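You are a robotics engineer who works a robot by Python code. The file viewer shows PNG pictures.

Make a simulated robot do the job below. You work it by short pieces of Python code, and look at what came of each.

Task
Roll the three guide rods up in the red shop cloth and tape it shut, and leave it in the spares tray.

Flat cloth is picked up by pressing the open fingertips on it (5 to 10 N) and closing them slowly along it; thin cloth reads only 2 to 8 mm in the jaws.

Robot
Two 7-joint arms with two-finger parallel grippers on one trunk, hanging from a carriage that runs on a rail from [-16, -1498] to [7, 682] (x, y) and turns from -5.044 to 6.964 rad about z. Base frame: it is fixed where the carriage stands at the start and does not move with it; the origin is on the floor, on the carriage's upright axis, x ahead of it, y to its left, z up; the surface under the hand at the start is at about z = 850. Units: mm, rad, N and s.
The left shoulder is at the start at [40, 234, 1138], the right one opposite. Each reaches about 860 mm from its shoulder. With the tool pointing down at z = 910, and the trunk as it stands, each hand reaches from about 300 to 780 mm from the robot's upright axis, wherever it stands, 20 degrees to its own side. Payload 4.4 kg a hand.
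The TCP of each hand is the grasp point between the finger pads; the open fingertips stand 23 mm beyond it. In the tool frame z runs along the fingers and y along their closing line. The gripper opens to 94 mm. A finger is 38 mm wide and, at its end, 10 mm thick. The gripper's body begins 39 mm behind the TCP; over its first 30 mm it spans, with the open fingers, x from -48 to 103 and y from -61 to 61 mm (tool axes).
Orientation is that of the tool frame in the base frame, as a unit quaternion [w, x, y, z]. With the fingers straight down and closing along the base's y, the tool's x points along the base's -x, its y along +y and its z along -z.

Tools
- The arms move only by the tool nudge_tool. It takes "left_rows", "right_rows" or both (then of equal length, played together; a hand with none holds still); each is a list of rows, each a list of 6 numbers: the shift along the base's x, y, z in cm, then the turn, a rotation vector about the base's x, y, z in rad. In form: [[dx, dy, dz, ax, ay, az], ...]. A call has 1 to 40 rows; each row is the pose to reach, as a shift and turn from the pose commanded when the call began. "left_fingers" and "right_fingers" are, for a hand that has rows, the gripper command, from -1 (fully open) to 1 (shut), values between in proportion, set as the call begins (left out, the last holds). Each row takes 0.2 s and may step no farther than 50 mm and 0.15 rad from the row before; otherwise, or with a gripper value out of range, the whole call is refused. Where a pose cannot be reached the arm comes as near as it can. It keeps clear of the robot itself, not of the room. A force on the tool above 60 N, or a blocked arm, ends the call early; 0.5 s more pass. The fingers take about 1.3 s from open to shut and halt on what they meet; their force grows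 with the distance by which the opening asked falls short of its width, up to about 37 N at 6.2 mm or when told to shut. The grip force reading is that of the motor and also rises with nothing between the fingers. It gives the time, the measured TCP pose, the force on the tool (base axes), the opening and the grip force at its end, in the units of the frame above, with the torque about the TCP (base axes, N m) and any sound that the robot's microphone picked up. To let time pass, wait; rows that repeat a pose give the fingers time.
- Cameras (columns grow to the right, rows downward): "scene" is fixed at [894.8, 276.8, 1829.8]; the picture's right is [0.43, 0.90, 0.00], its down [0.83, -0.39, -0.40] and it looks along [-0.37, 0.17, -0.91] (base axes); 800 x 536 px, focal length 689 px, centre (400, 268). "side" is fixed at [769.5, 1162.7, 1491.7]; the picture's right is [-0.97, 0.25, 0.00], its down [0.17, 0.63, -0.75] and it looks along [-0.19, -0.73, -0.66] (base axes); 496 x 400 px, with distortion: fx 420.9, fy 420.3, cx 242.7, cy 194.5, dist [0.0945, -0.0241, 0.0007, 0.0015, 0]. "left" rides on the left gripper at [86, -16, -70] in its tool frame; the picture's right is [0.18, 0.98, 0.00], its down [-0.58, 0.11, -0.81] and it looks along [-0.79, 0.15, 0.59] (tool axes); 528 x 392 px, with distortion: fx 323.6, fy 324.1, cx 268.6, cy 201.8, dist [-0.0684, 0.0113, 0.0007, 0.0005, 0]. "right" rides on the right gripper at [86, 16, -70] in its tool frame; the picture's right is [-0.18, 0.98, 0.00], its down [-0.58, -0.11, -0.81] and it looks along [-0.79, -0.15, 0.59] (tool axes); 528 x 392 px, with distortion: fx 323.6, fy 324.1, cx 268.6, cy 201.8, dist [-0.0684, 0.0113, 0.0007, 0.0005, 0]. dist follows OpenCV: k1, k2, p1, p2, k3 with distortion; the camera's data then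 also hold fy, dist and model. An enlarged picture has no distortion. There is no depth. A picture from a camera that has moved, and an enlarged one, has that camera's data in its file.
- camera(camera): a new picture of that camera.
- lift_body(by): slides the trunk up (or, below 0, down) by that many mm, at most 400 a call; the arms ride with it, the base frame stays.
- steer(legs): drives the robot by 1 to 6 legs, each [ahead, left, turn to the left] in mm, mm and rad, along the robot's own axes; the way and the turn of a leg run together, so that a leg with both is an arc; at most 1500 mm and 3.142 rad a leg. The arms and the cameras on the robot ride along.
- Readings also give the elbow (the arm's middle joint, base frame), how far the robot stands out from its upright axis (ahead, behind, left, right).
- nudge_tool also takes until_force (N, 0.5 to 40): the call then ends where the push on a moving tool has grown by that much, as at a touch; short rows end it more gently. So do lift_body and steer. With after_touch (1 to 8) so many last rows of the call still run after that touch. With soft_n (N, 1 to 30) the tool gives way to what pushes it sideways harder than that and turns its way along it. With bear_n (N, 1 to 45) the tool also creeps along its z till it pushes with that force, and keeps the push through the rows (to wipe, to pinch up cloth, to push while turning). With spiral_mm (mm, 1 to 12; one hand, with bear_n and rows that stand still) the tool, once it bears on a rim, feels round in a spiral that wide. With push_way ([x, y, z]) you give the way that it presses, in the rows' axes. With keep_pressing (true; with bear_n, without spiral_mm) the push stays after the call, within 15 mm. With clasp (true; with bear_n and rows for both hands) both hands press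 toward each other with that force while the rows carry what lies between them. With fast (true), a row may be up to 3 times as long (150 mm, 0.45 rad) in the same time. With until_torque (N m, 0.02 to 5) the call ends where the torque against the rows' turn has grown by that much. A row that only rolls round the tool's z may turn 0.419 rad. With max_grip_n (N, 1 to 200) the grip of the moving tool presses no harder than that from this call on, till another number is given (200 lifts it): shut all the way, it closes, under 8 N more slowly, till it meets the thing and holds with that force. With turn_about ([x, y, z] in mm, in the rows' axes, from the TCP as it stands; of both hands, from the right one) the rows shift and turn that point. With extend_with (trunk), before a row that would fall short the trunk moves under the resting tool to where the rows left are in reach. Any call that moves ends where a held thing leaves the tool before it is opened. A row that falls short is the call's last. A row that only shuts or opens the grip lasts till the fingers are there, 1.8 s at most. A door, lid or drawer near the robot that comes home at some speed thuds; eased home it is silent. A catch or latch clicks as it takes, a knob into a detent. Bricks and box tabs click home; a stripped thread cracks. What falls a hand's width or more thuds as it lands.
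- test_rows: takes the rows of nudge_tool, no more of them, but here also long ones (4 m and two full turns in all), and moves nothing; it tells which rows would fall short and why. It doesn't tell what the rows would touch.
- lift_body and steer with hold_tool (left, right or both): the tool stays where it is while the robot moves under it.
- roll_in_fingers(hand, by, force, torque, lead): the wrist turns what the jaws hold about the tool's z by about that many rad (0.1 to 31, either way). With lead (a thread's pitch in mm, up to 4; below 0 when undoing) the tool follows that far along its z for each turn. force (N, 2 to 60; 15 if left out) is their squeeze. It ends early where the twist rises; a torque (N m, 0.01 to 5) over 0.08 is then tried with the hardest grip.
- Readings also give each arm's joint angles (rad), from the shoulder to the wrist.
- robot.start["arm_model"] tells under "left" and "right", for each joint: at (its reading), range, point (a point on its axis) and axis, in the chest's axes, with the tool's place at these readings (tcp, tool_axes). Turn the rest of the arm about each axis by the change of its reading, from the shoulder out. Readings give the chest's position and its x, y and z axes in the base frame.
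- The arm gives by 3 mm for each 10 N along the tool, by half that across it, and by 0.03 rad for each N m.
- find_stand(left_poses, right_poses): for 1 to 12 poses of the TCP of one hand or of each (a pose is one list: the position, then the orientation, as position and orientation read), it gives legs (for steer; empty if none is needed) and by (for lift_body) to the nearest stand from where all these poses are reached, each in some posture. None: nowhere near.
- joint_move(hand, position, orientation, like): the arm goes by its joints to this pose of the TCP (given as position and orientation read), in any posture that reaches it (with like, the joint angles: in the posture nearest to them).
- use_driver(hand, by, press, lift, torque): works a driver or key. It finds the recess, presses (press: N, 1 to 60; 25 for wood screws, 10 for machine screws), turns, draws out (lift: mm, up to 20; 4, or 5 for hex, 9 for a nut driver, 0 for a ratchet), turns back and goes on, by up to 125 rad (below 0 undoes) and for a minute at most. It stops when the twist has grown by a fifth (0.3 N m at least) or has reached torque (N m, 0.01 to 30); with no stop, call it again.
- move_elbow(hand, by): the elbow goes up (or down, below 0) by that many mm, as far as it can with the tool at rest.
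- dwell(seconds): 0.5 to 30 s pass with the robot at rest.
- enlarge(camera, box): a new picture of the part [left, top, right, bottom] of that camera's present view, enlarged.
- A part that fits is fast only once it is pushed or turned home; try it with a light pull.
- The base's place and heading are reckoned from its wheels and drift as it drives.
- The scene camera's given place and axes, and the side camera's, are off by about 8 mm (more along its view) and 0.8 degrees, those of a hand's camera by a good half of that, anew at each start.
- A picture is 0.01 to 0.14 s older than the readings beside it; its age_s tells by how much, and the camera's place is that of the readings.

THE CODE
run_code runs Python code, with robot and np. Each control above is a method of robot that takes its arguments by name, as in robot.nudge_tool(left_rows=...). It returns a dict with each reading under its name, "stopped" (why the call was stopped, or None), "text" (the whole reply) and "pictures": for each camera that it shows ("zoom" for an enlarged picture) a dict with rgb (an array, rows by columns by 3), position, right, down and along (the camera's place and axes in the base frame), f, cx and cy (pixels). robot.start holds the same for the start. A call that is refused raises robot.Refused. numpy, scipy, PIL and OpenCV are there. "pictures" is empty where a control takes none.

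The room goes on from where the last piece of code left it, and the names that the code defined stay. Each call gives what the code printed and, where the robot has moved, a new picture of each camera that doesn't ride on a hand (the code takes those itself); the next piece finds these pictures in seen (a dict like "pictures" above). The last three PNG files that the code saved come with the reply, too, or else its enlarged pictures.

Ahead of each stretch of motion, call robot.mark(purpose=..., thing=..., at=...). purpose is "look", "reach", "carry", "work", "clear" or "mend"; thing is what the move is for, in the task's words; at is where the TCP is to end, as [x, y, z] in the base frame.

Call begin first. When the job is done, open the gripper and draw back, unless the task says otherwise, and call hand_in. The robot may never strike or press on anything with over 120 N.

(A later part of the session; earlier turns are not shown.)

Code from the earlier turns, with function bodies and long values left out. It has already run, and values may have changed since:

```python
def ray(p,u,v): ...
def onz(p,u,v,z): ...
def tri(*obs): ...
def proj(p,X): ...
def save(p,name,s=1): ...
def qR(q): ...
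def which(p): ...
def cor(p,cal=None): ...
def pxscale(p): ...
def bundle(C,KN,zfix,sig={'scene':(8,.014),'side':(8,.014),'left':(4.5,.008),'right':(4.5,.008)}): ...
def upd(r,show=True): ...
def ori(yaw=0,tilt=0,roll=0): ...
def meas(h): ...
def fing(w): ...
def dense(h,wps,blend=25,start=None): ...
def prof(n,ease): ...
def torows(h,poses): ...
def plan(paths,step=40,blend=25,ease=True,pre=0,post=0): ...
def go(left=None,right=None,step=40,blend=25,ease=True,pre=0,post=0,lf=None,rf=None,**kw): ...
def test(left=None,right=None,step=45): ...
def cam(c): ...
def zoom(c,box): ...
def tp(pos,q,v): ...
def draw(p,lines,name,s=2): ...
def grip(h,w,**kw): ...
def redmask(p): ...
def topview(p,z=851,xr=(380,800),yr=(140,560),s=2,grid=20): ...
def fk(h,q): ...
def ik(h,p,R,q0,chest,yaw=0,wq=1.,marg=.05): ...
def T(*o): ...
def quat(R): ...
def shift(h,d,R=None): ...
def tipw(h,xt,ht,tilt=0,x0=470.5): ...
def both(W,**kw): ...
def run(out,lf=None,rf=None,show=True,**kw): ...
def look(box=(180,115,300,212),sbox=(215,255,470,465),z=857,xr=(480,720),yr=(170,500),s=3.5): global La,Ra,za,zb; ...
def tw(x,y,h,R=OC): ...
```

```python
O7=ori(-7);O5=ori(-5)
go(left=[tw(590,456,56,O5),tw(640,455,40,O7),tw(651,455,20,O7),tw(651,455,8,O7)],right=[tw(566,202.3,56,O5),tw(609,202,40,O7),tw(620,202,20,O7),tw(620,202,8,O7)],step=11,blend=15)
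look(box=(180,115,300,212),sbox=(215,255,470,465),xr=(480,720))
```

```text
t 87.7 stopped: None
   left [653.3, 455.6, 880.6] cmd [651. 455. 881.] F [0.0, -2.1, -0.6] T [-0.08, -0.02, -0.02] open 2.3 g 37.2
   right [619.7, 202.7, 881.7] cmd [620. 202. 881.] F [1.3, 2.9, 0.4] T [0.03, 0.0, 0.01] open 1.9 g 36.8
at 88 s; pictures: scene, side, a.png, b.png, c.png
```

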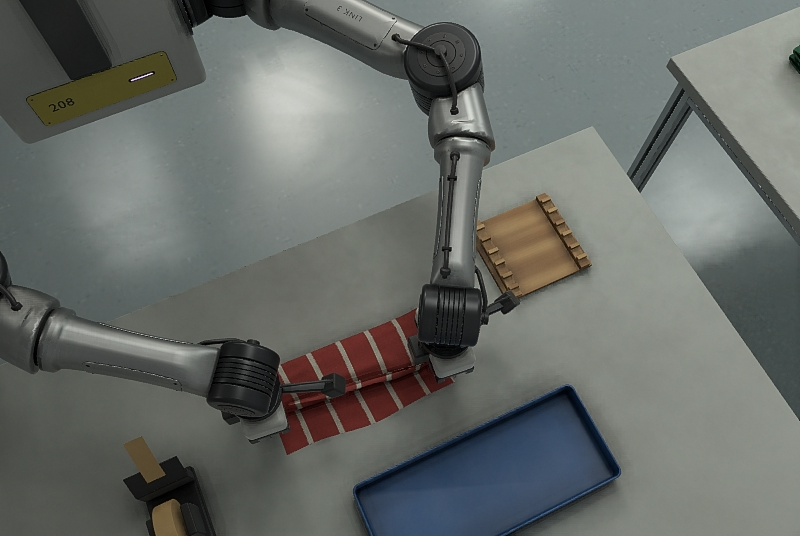

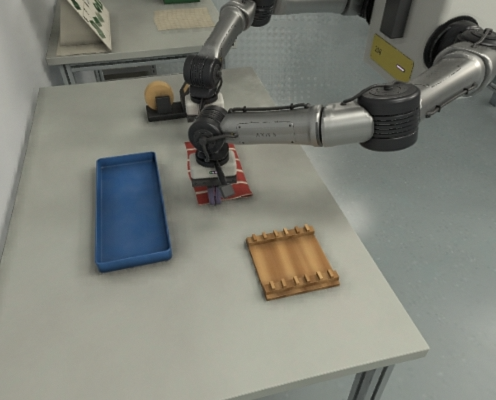

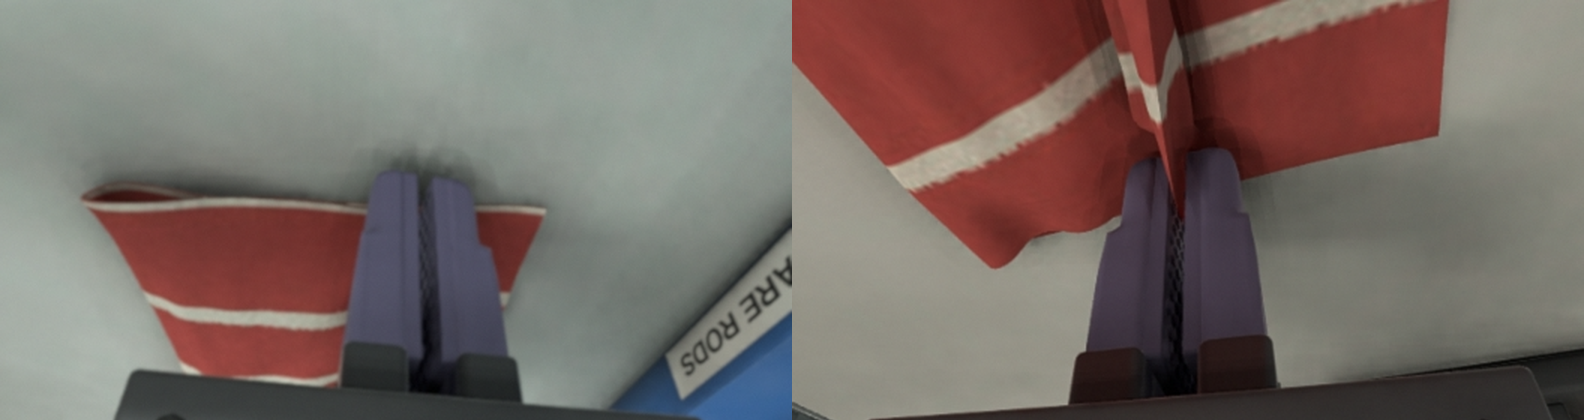

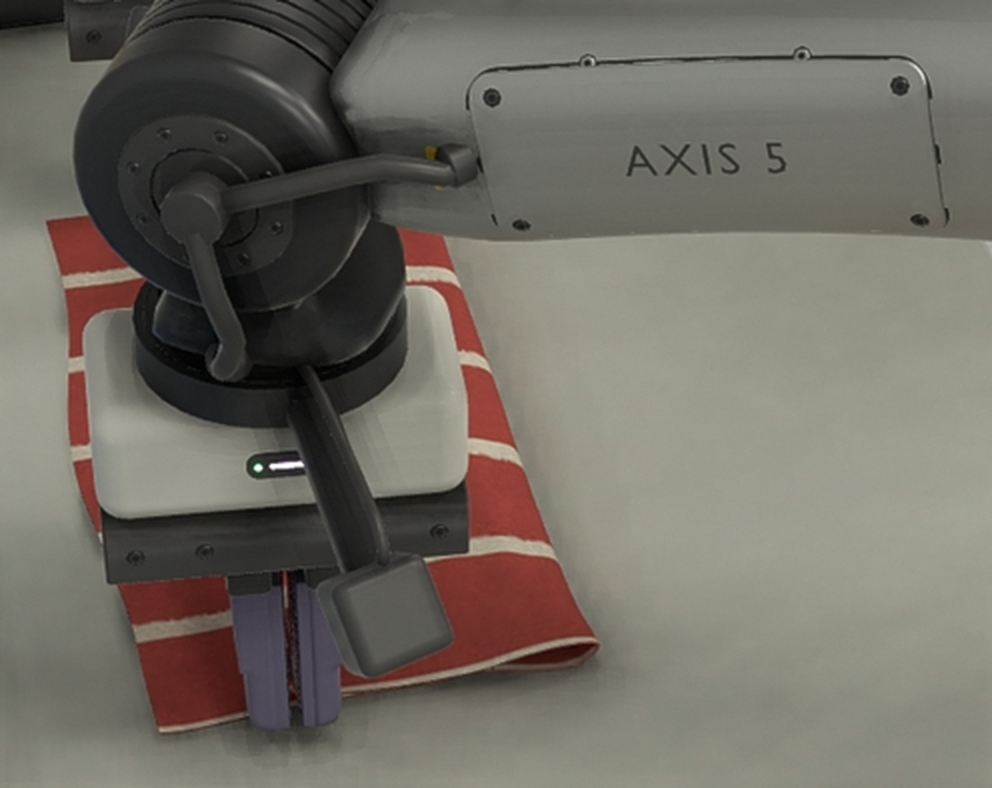

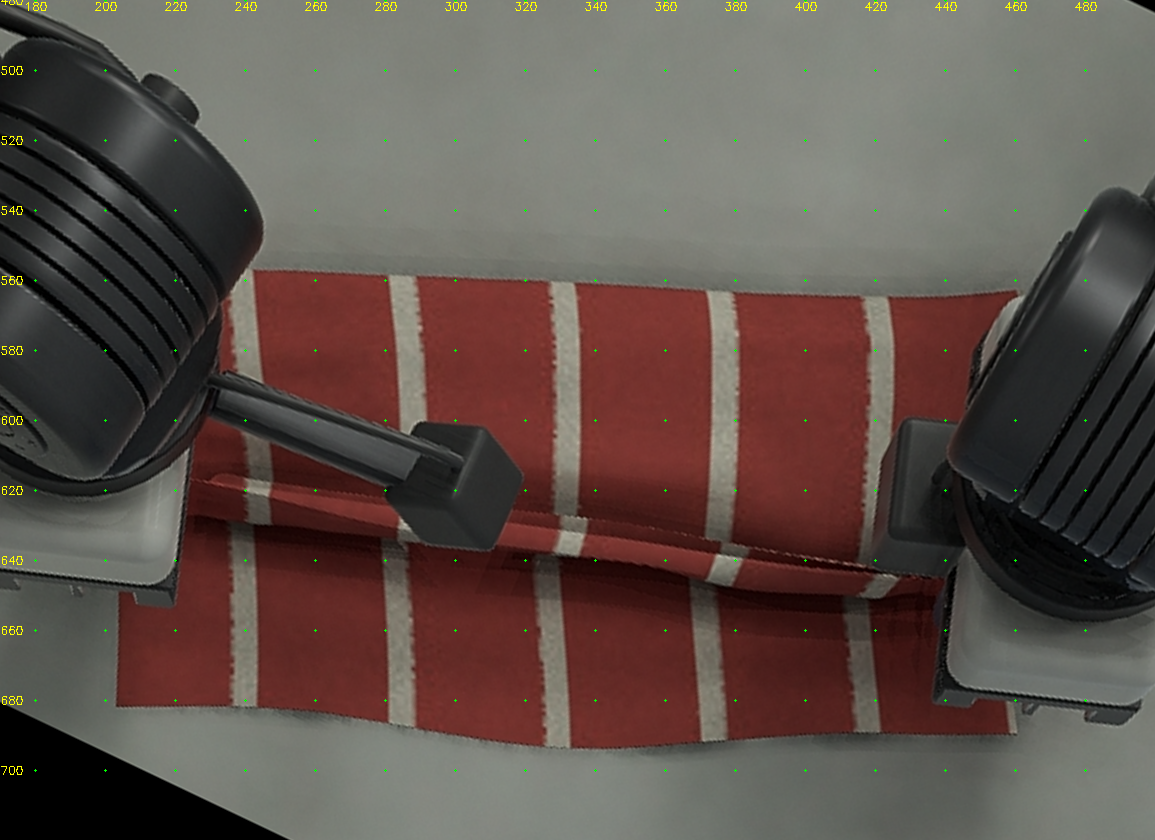

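```python
robot.mark(purpose='work',thing='draw the red shop cloth snug round the rods',at=[584,458,877])
go(left=[tw(647,455,5,O7),tw(612,457,5,ori(-3.5))],right=[tw(617,202,4.5,O7),tw(598,202,4.5,ori(-3.5))],step=5,blend=3)
look(box=(180,115,300,212),sbox=(215,255,470,465),xr=(480,720))
```

```text
t 90.0 stopped: None
   left [614.5, 459.2, 878.4] cmd [612. 457. 878.] F [1.5, -3.2, 2.4] T [-0.1, -0.04, 0.01] open 2.3 g 37.5
   right [599.2, 202.0, 880.3] cmd [598.  202.  877.5] F [1.0, 3.8, 1.5] T [0.1, -0.02, -0.01] open 1.9 g 37.4
at 90 s; pictures: scene, side, a.png, b.png, c.png
```

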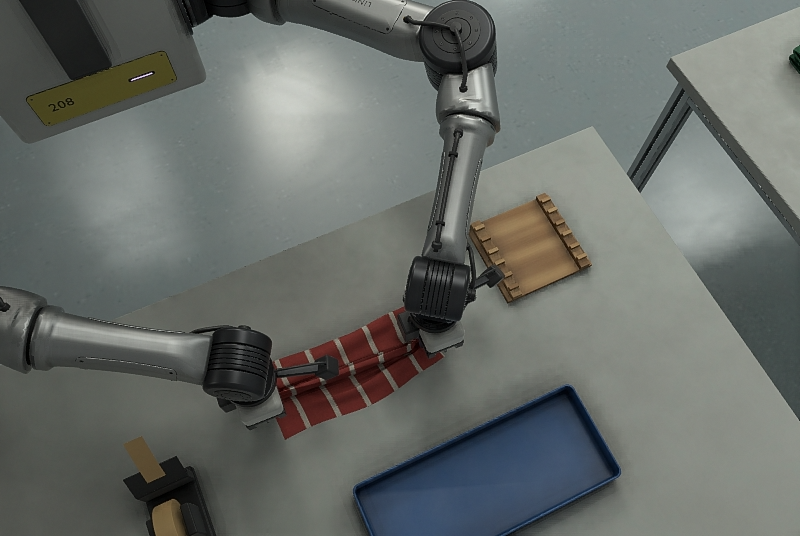

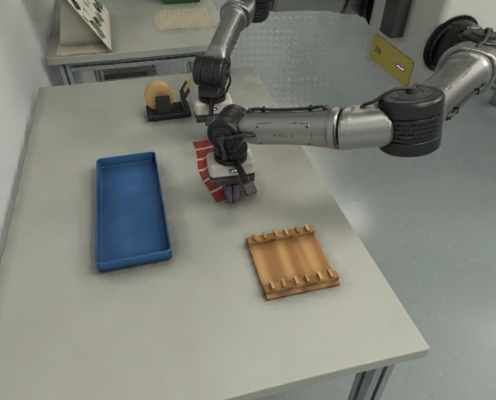

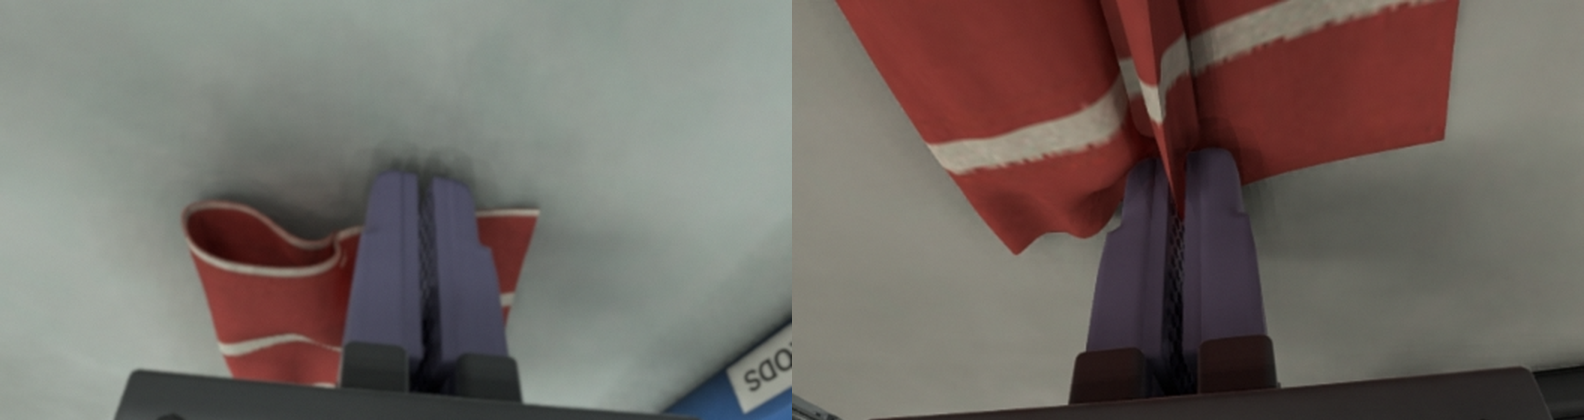

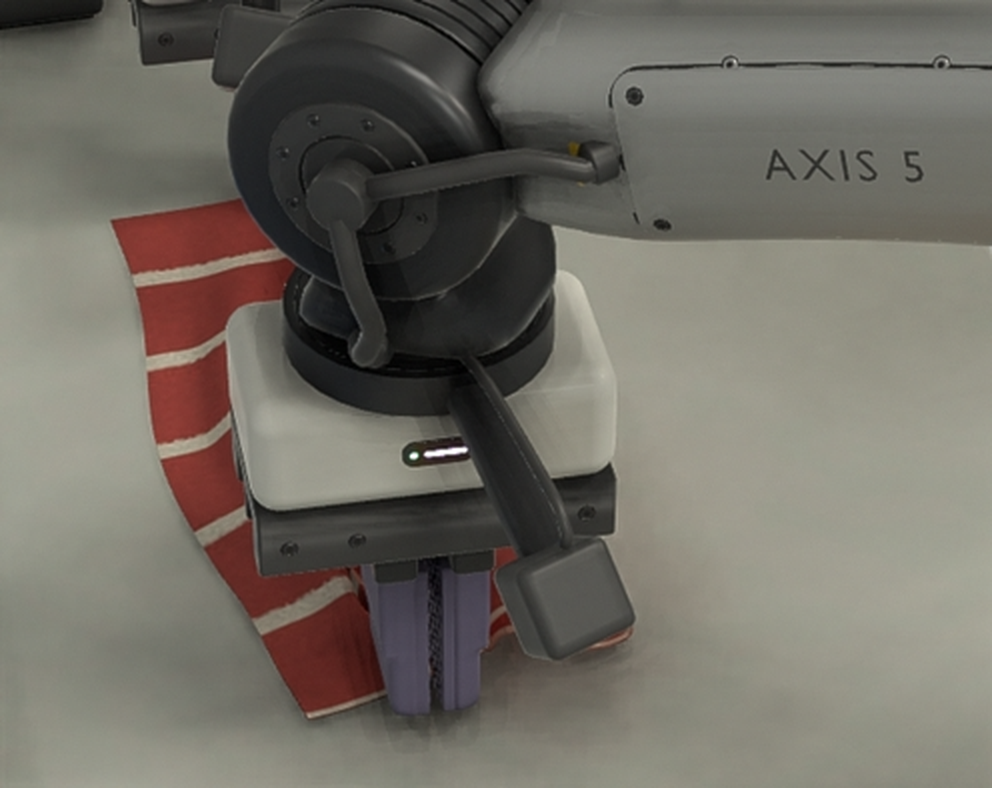

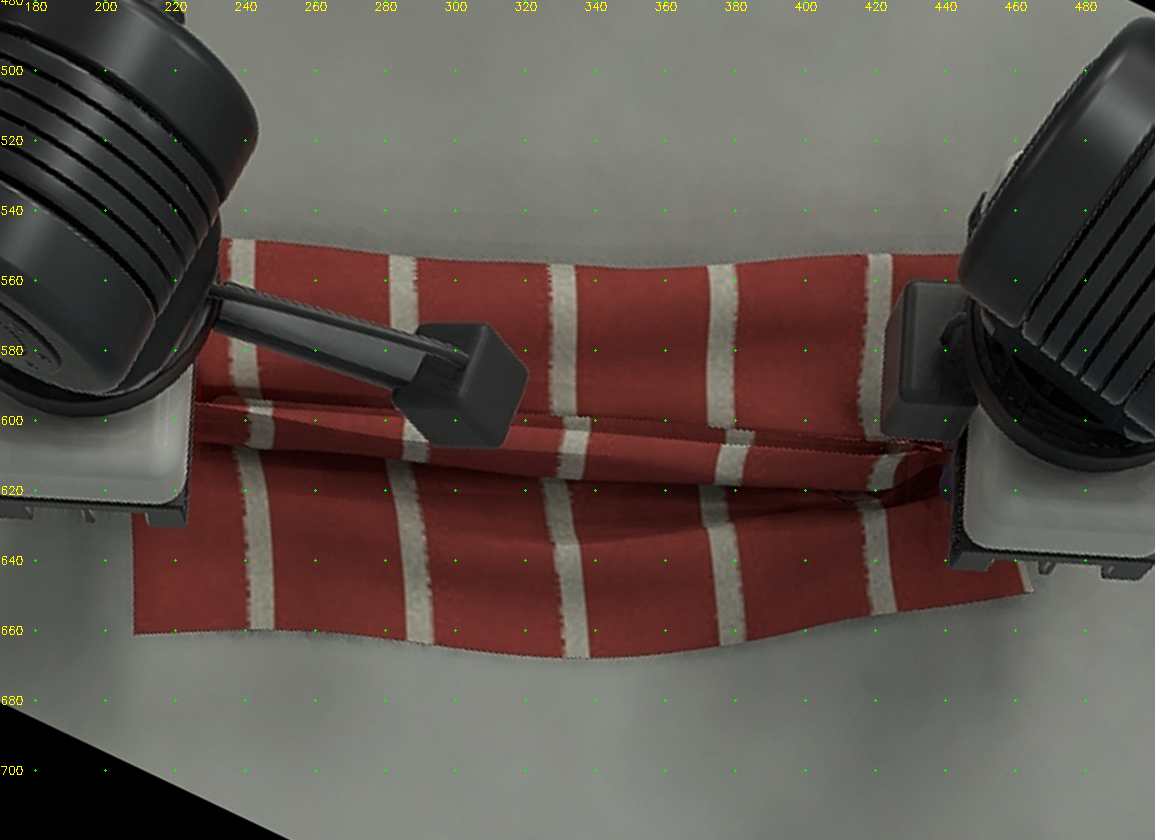

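```python
go(left=[tw(612,457,10.5,ori(-3.5)),tw(597,457,10.5,ori(-2.5))],right=[tw(598,202.5,9.5,ori(-3.5)),tw(588,202.5,9.5,ori(-2.5))],step=4,blend=1)
look(box=(180,115,300,212),sbox=(215,255,470,465),xr=(480,720))
```

```text
t 92.5 stopped: None
   left [598.3, 458.8, 884.2] cmd [597.  457.  883.5] F [0.1, -3.7, 0.3] T [-0.08, 0.03, -0.03] open 2.3 g 36.9
   right [590.2, 202.6, 883.9] cmd [588.  202.5 882.5] F [0.1, 3.8, 0.8] T [0.09, -0.03, 0.01] open 1.9 g 36.7
at 93 s; pictures: scene, side, a.png, b.png, c.png
```

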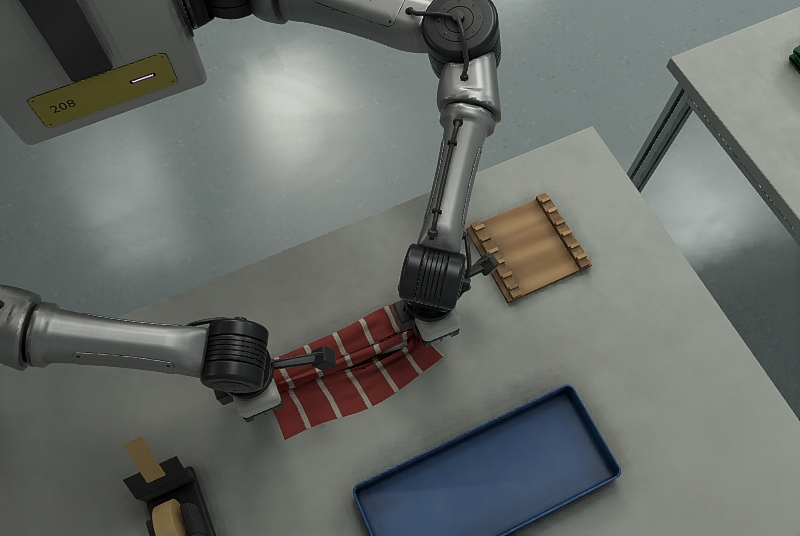

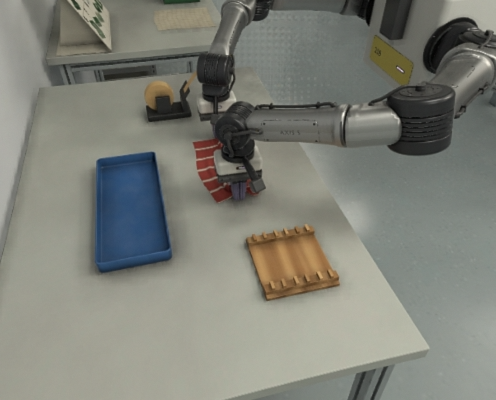

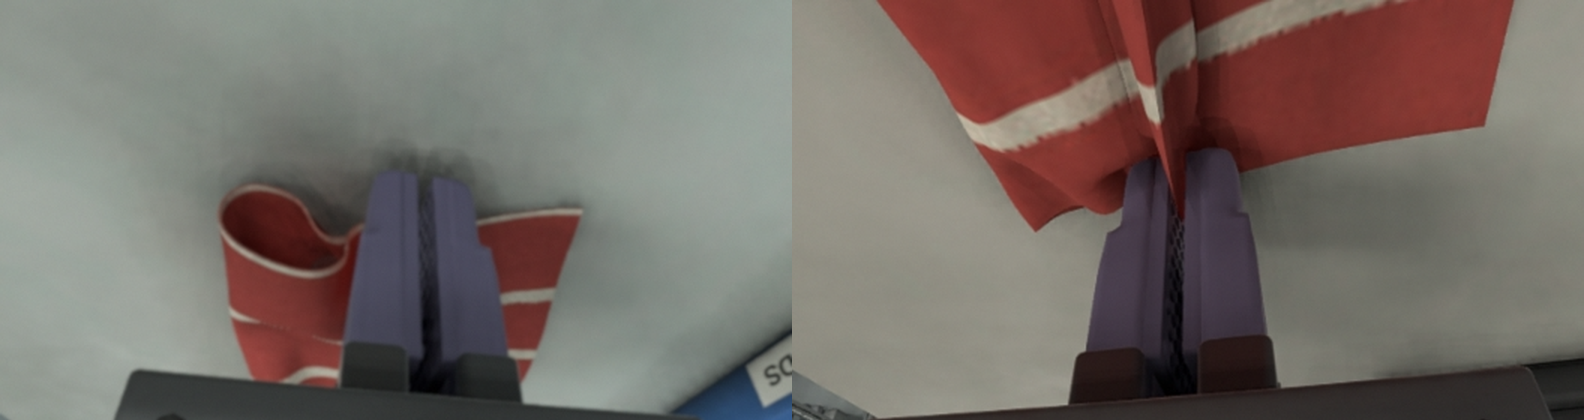

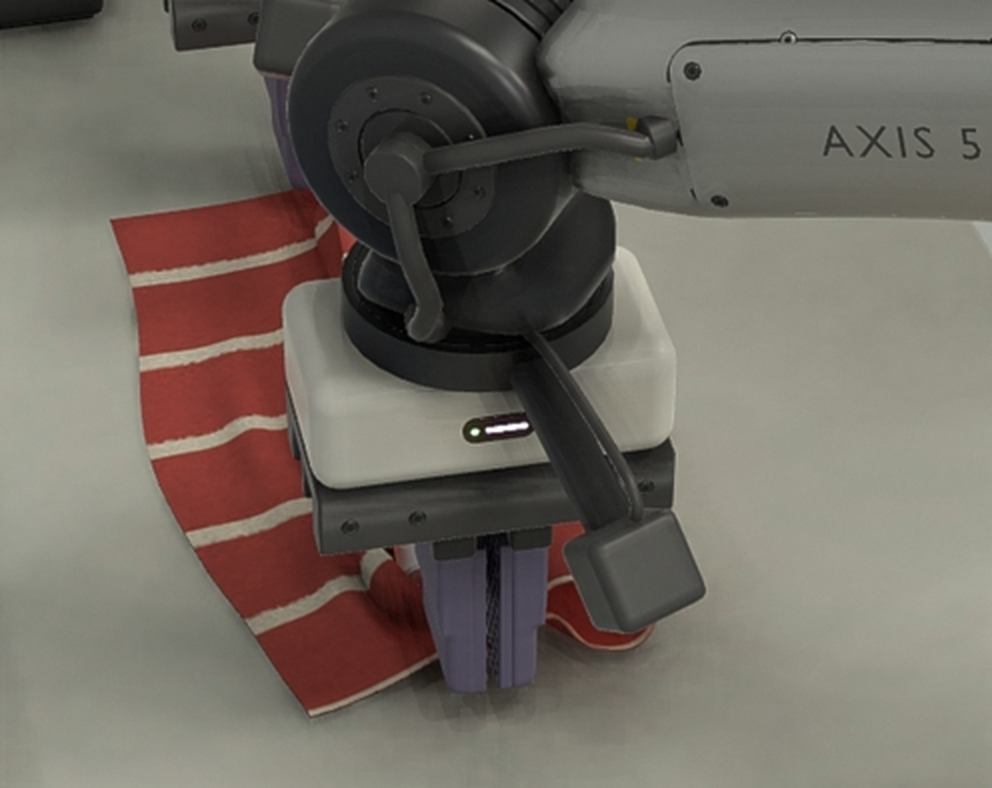

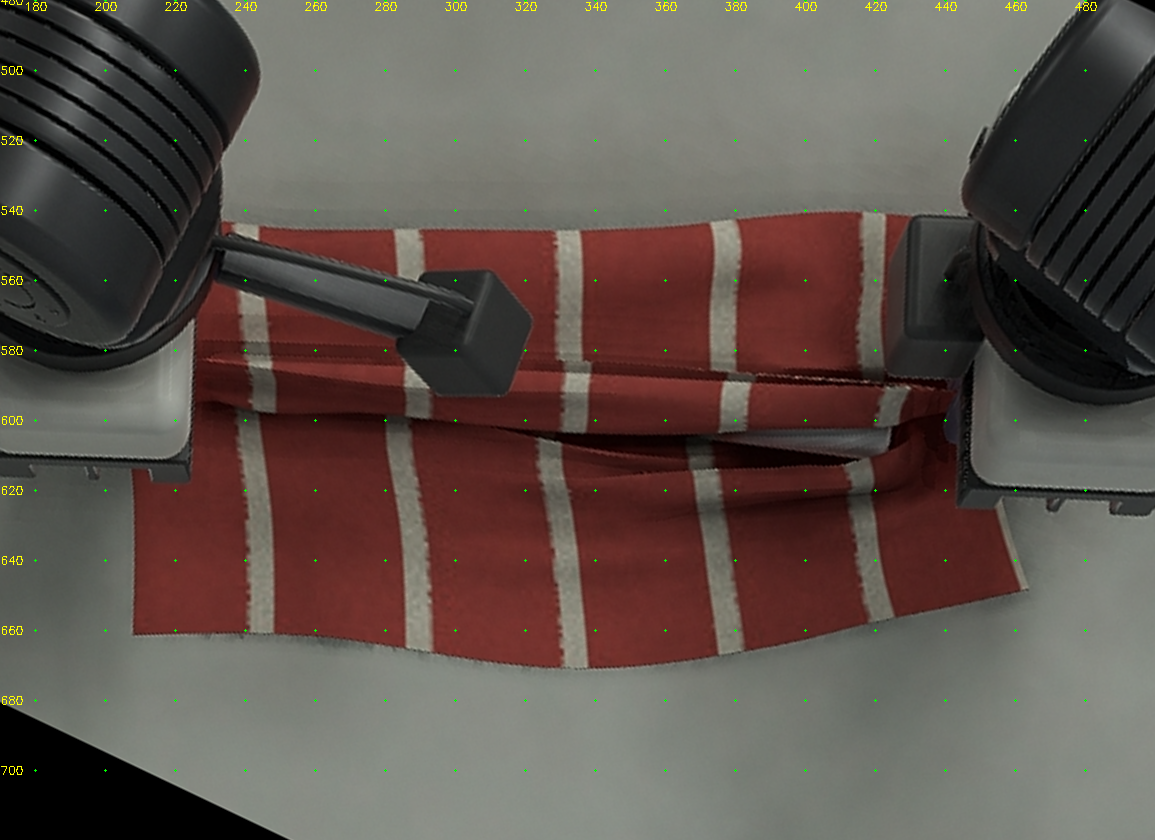

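```python
robot.mark(purpose='mend',thing='smooth the lower layer of the red shop cloth',at=[654,456,878])
go(left=[tw(616,456.5,11,ori(-3.5)),tw(616,456.5,6,ori(-3.5))],right=[tw(599,202.5,10,ori(-3.5)),tw(599,202.5,6,ori(-3.5))],step=4,blend=2)
go(left=[tw(616,456.5,5.5,ori(-3.5))],right=[tw(599,202.5,5.5,ori(-3.5))],post=3,bear_n=2)
go(left=shift('left',[39,-3,0],O7),right=shift('right',[21,-1,0],O7),step=5,ease=False,bear_n=2)
look(box=(180,115,300,212),sbox=(215,255,470,465),xr=(480,720))
```

```text
t 94.7 stopped: None
   left [617.5, 457.9, 879.7] cmd [616.  456.5 879. ] F [-0.1, -4.0, 0.9] T [-0.04, -0.01, -0.01] open 2.3 g 37.5
   right [601.0, 202.7, 879.3] cmd [599.  202.5 879. ] F [-0.4, 2.2, 0.7] T [0.06, 0.01, 0.03] open 1.9 g 37.7
t 95.7 stopped: None
   left [617.6, 457.7, 879.2] cmd [617.6 457.7 879.2] F [-0.5, -1.9, 2.4] T [-0.08, 0.0, -0.04] open 2.3 g 36.7
   right [600.8, 202.5, 879.0] cmd [600.8 202.5 879. ] F [0.1, 2.8, 3.0] T [0.05, -0.01, -0.01] open 1.9 g 37.0
t 97.8 stopped: None
   left [654.9, 455.6, 878.9] cmd [654.9 455.6 878.9] F [-1.6, -0.8, 1.9] T [-0.07, 0.01, 0.0] open 2.3 g 36.7
   right [620.6, 200.7, 879.8] cmd [620.6 200.7 879.8] F [-0.5, 1.2, 0.6] T [0.04, -0.01, 0.04] open 1.9 g 37.2
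at 98 s; pictures: scene, side, a.png, b.png, c.png
```

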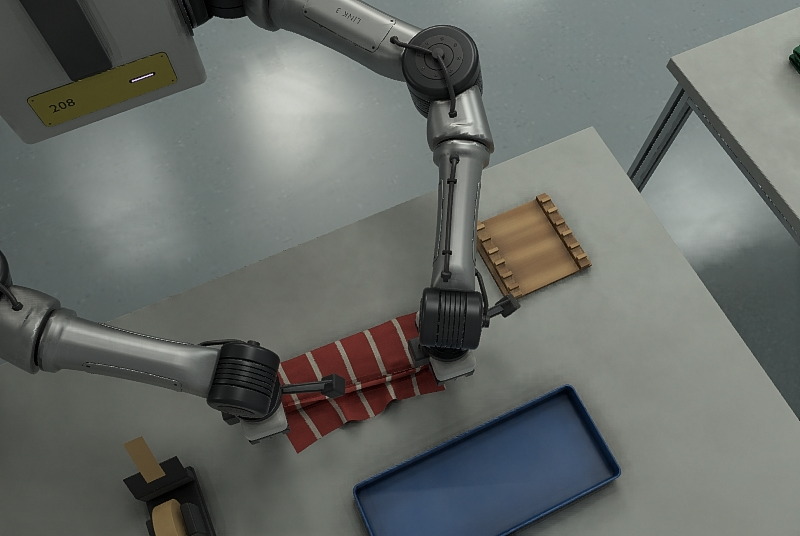

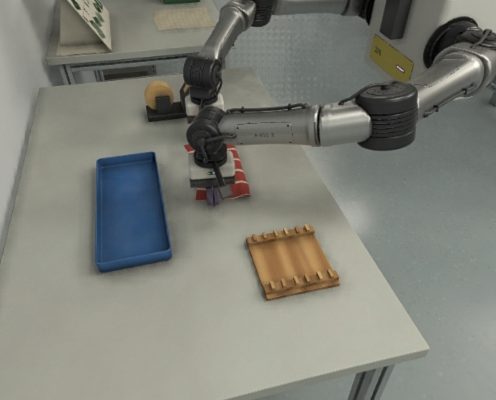

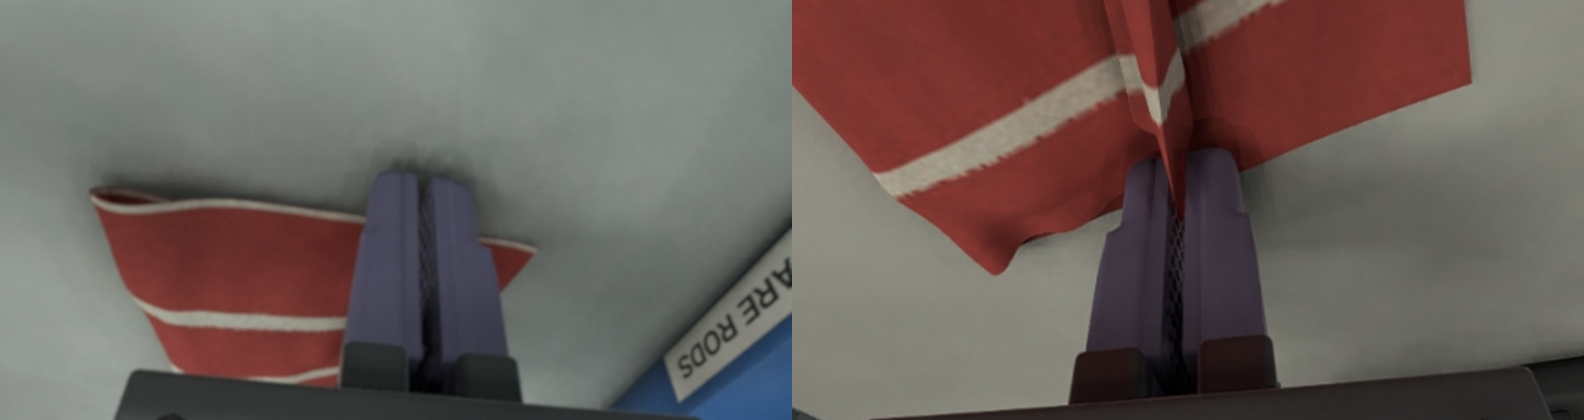

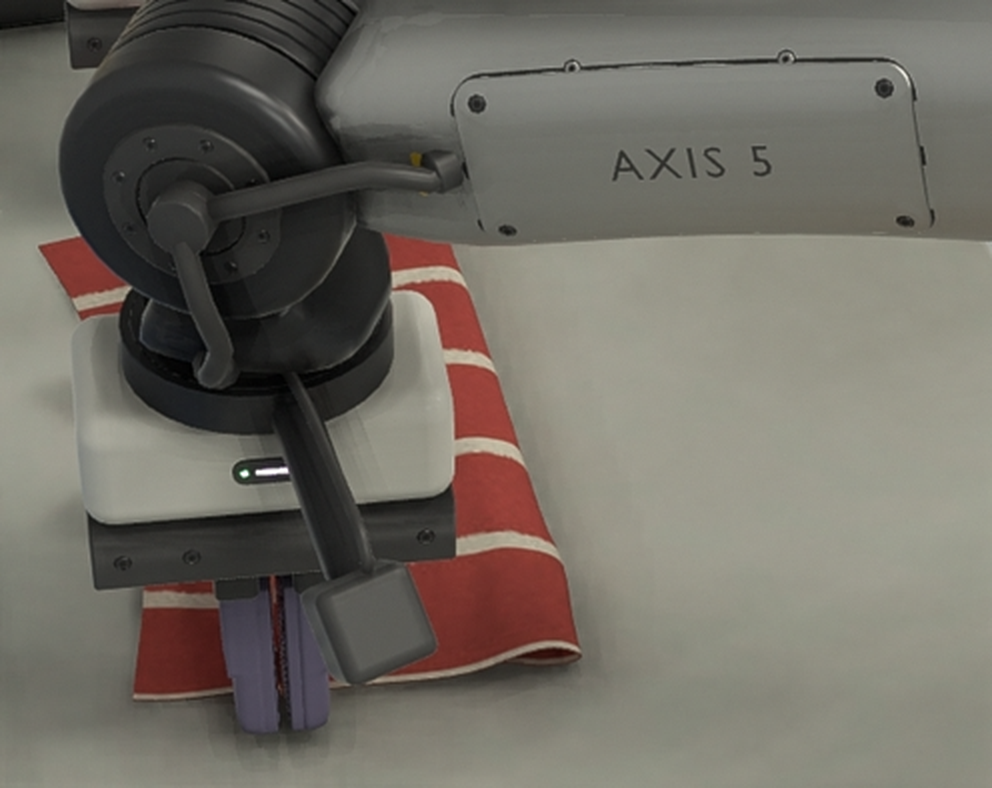

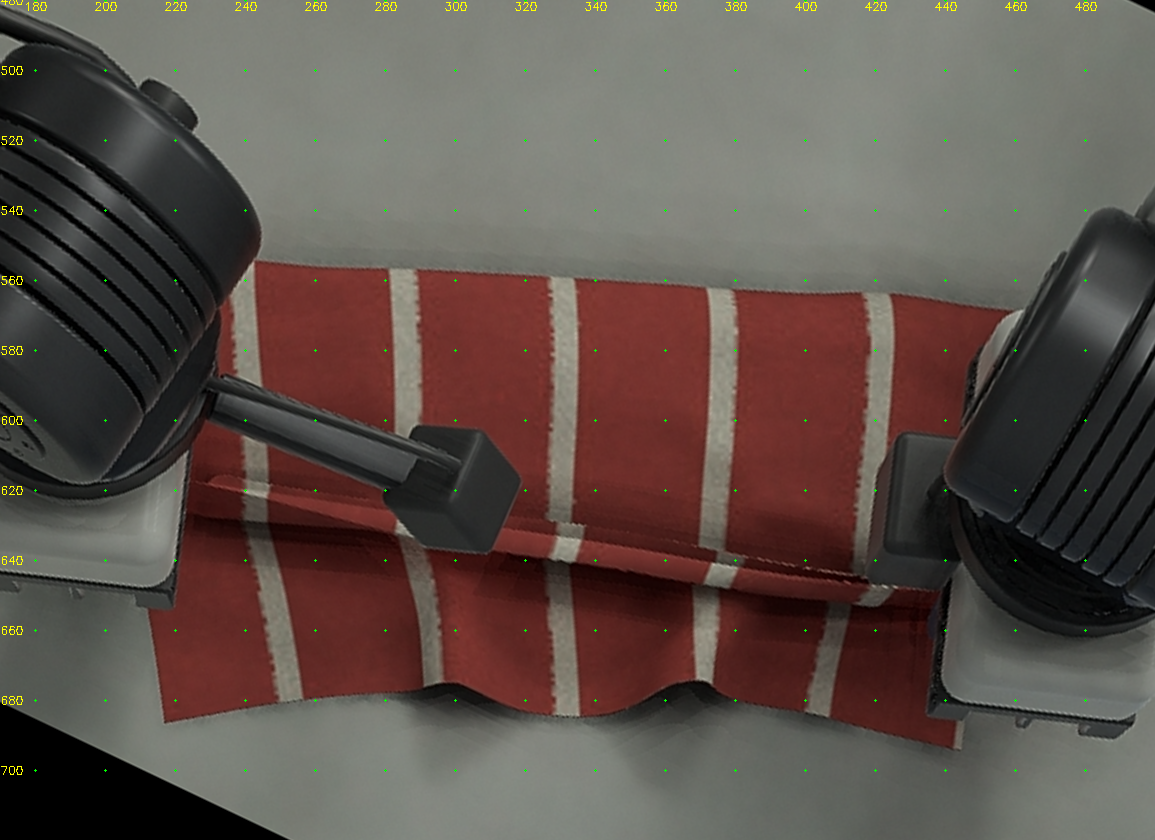

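```python
robot.mark(purpose='work',thing='draw the red shop cloth snug round the rods',at=[590,457,880])
go(left=[tw(646,456,5.6,O7),tw(642,456,8,O7),tw(620,456.5,7.8,ori(-4,12))],right=[tw(613,201,6,O7),tw(611,201,8,O7),tw(603,201.5,7.8,ori(-4,12))],step=5,blend=1)
look(box=(180,115,300,212),sbox=(215,255,470,465),xr=(480,720))
```

```text
t 102.0 stopped: None
   left [626.7, 455.5, 879.6] cmd [624.8 456.2 880.3] F [0.8, -0.5, -0.1] T [0.01, 0.01, -0.01] open 2.4 g 37.3
   right [609.7, 202.2, 879.6] cmd [607.8 201.2 880.3] F [-0.7, 1.2, 0.8] T [-0.01, -0.04, -0.01] open 1.9 g 36.8
at 102 s; pictures: scene, side, a.png, b.png, c.png
```

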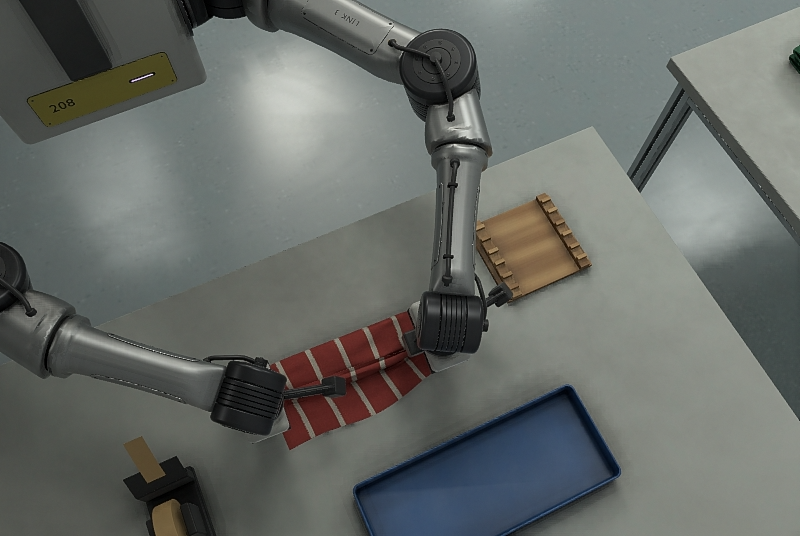

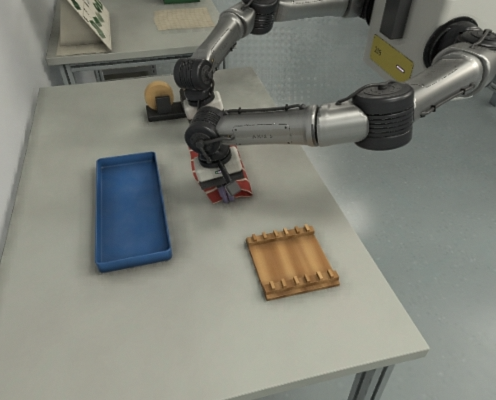

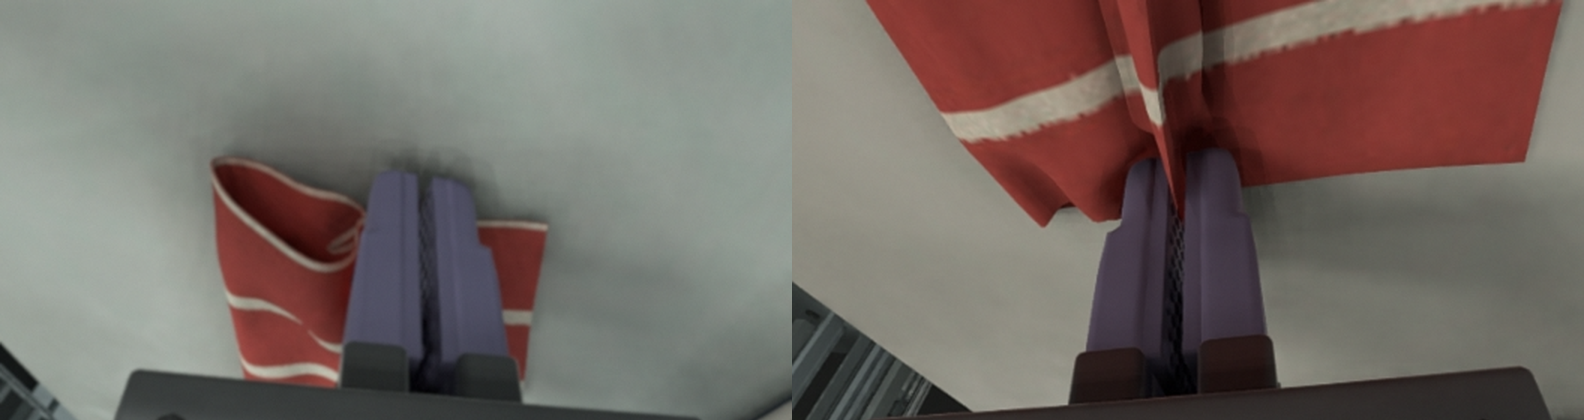

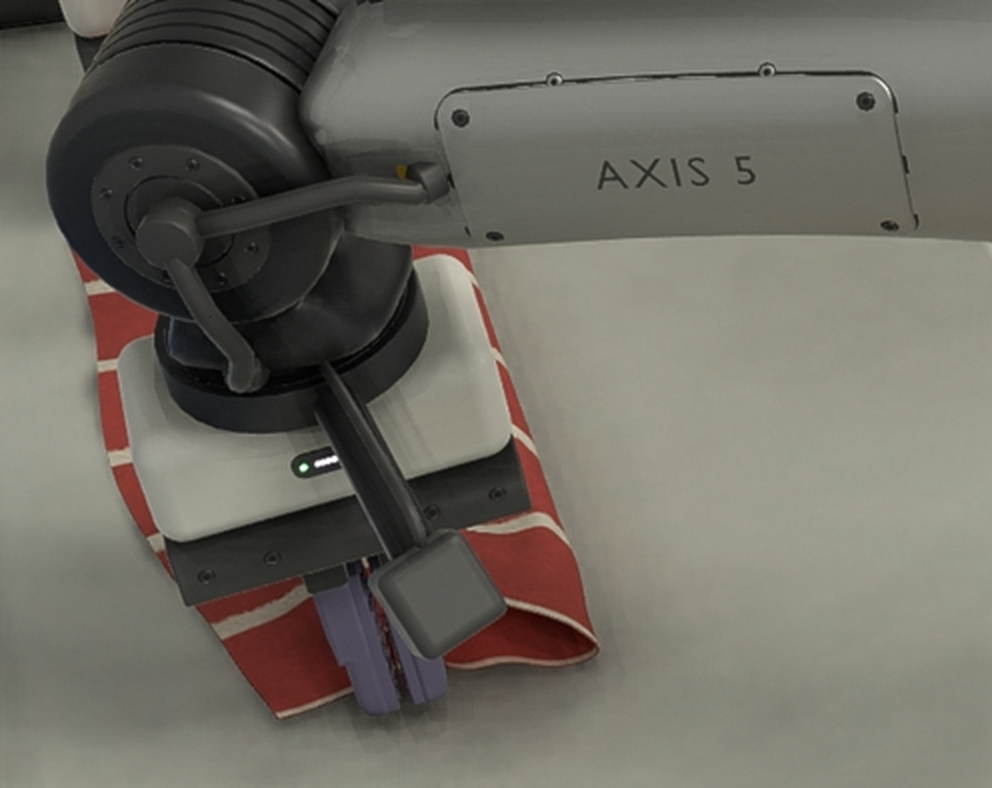

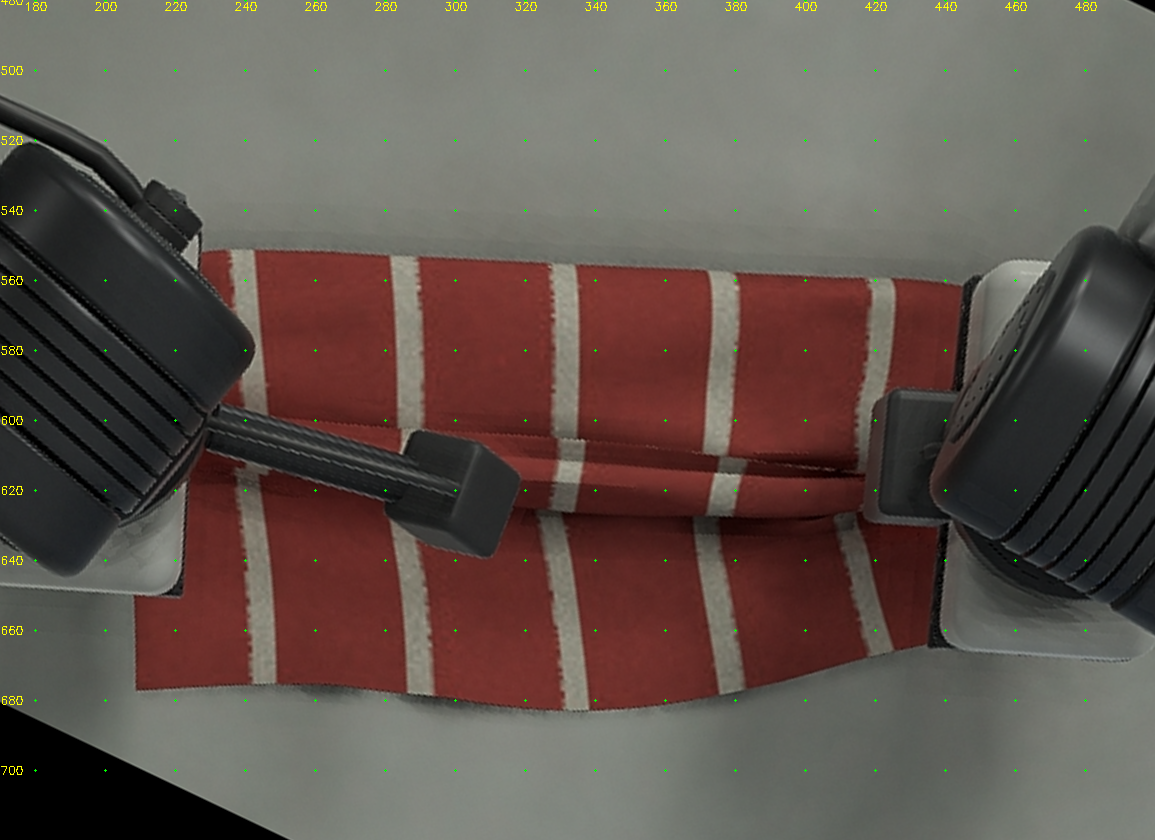

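```python
go(left=[tw(620,457,10.2,ori(-4,13)),tw(600,457.5,10,ori(-3,20))],right=[tw(602,201.5,8,ori(-4,13)),tw(587,201.5,8,ori(-3,20))],step=5,blend=1)
look(box=(180,115,300,212),sbox=(215,255,470,465),xr=(480,720))
```

```text
t 104.6 stopped: None
   left [609.5, 456.9, 881.8] cmd [607.9 457.1 881.6] F [0.0, -2.4, 0.8] T [-0.06, -0.05, 0.03] open 2.4 g 36.9
   right [596.1, 200.7, 876.8] cmd [594.9 201.1 879.6] F [0.7, 3.2, 1.0] T [0.07, 0.01, -0.03] open 2.3 g 36.9
at 105 s; pictures: scene, side, a.png, b.png, c.png
```

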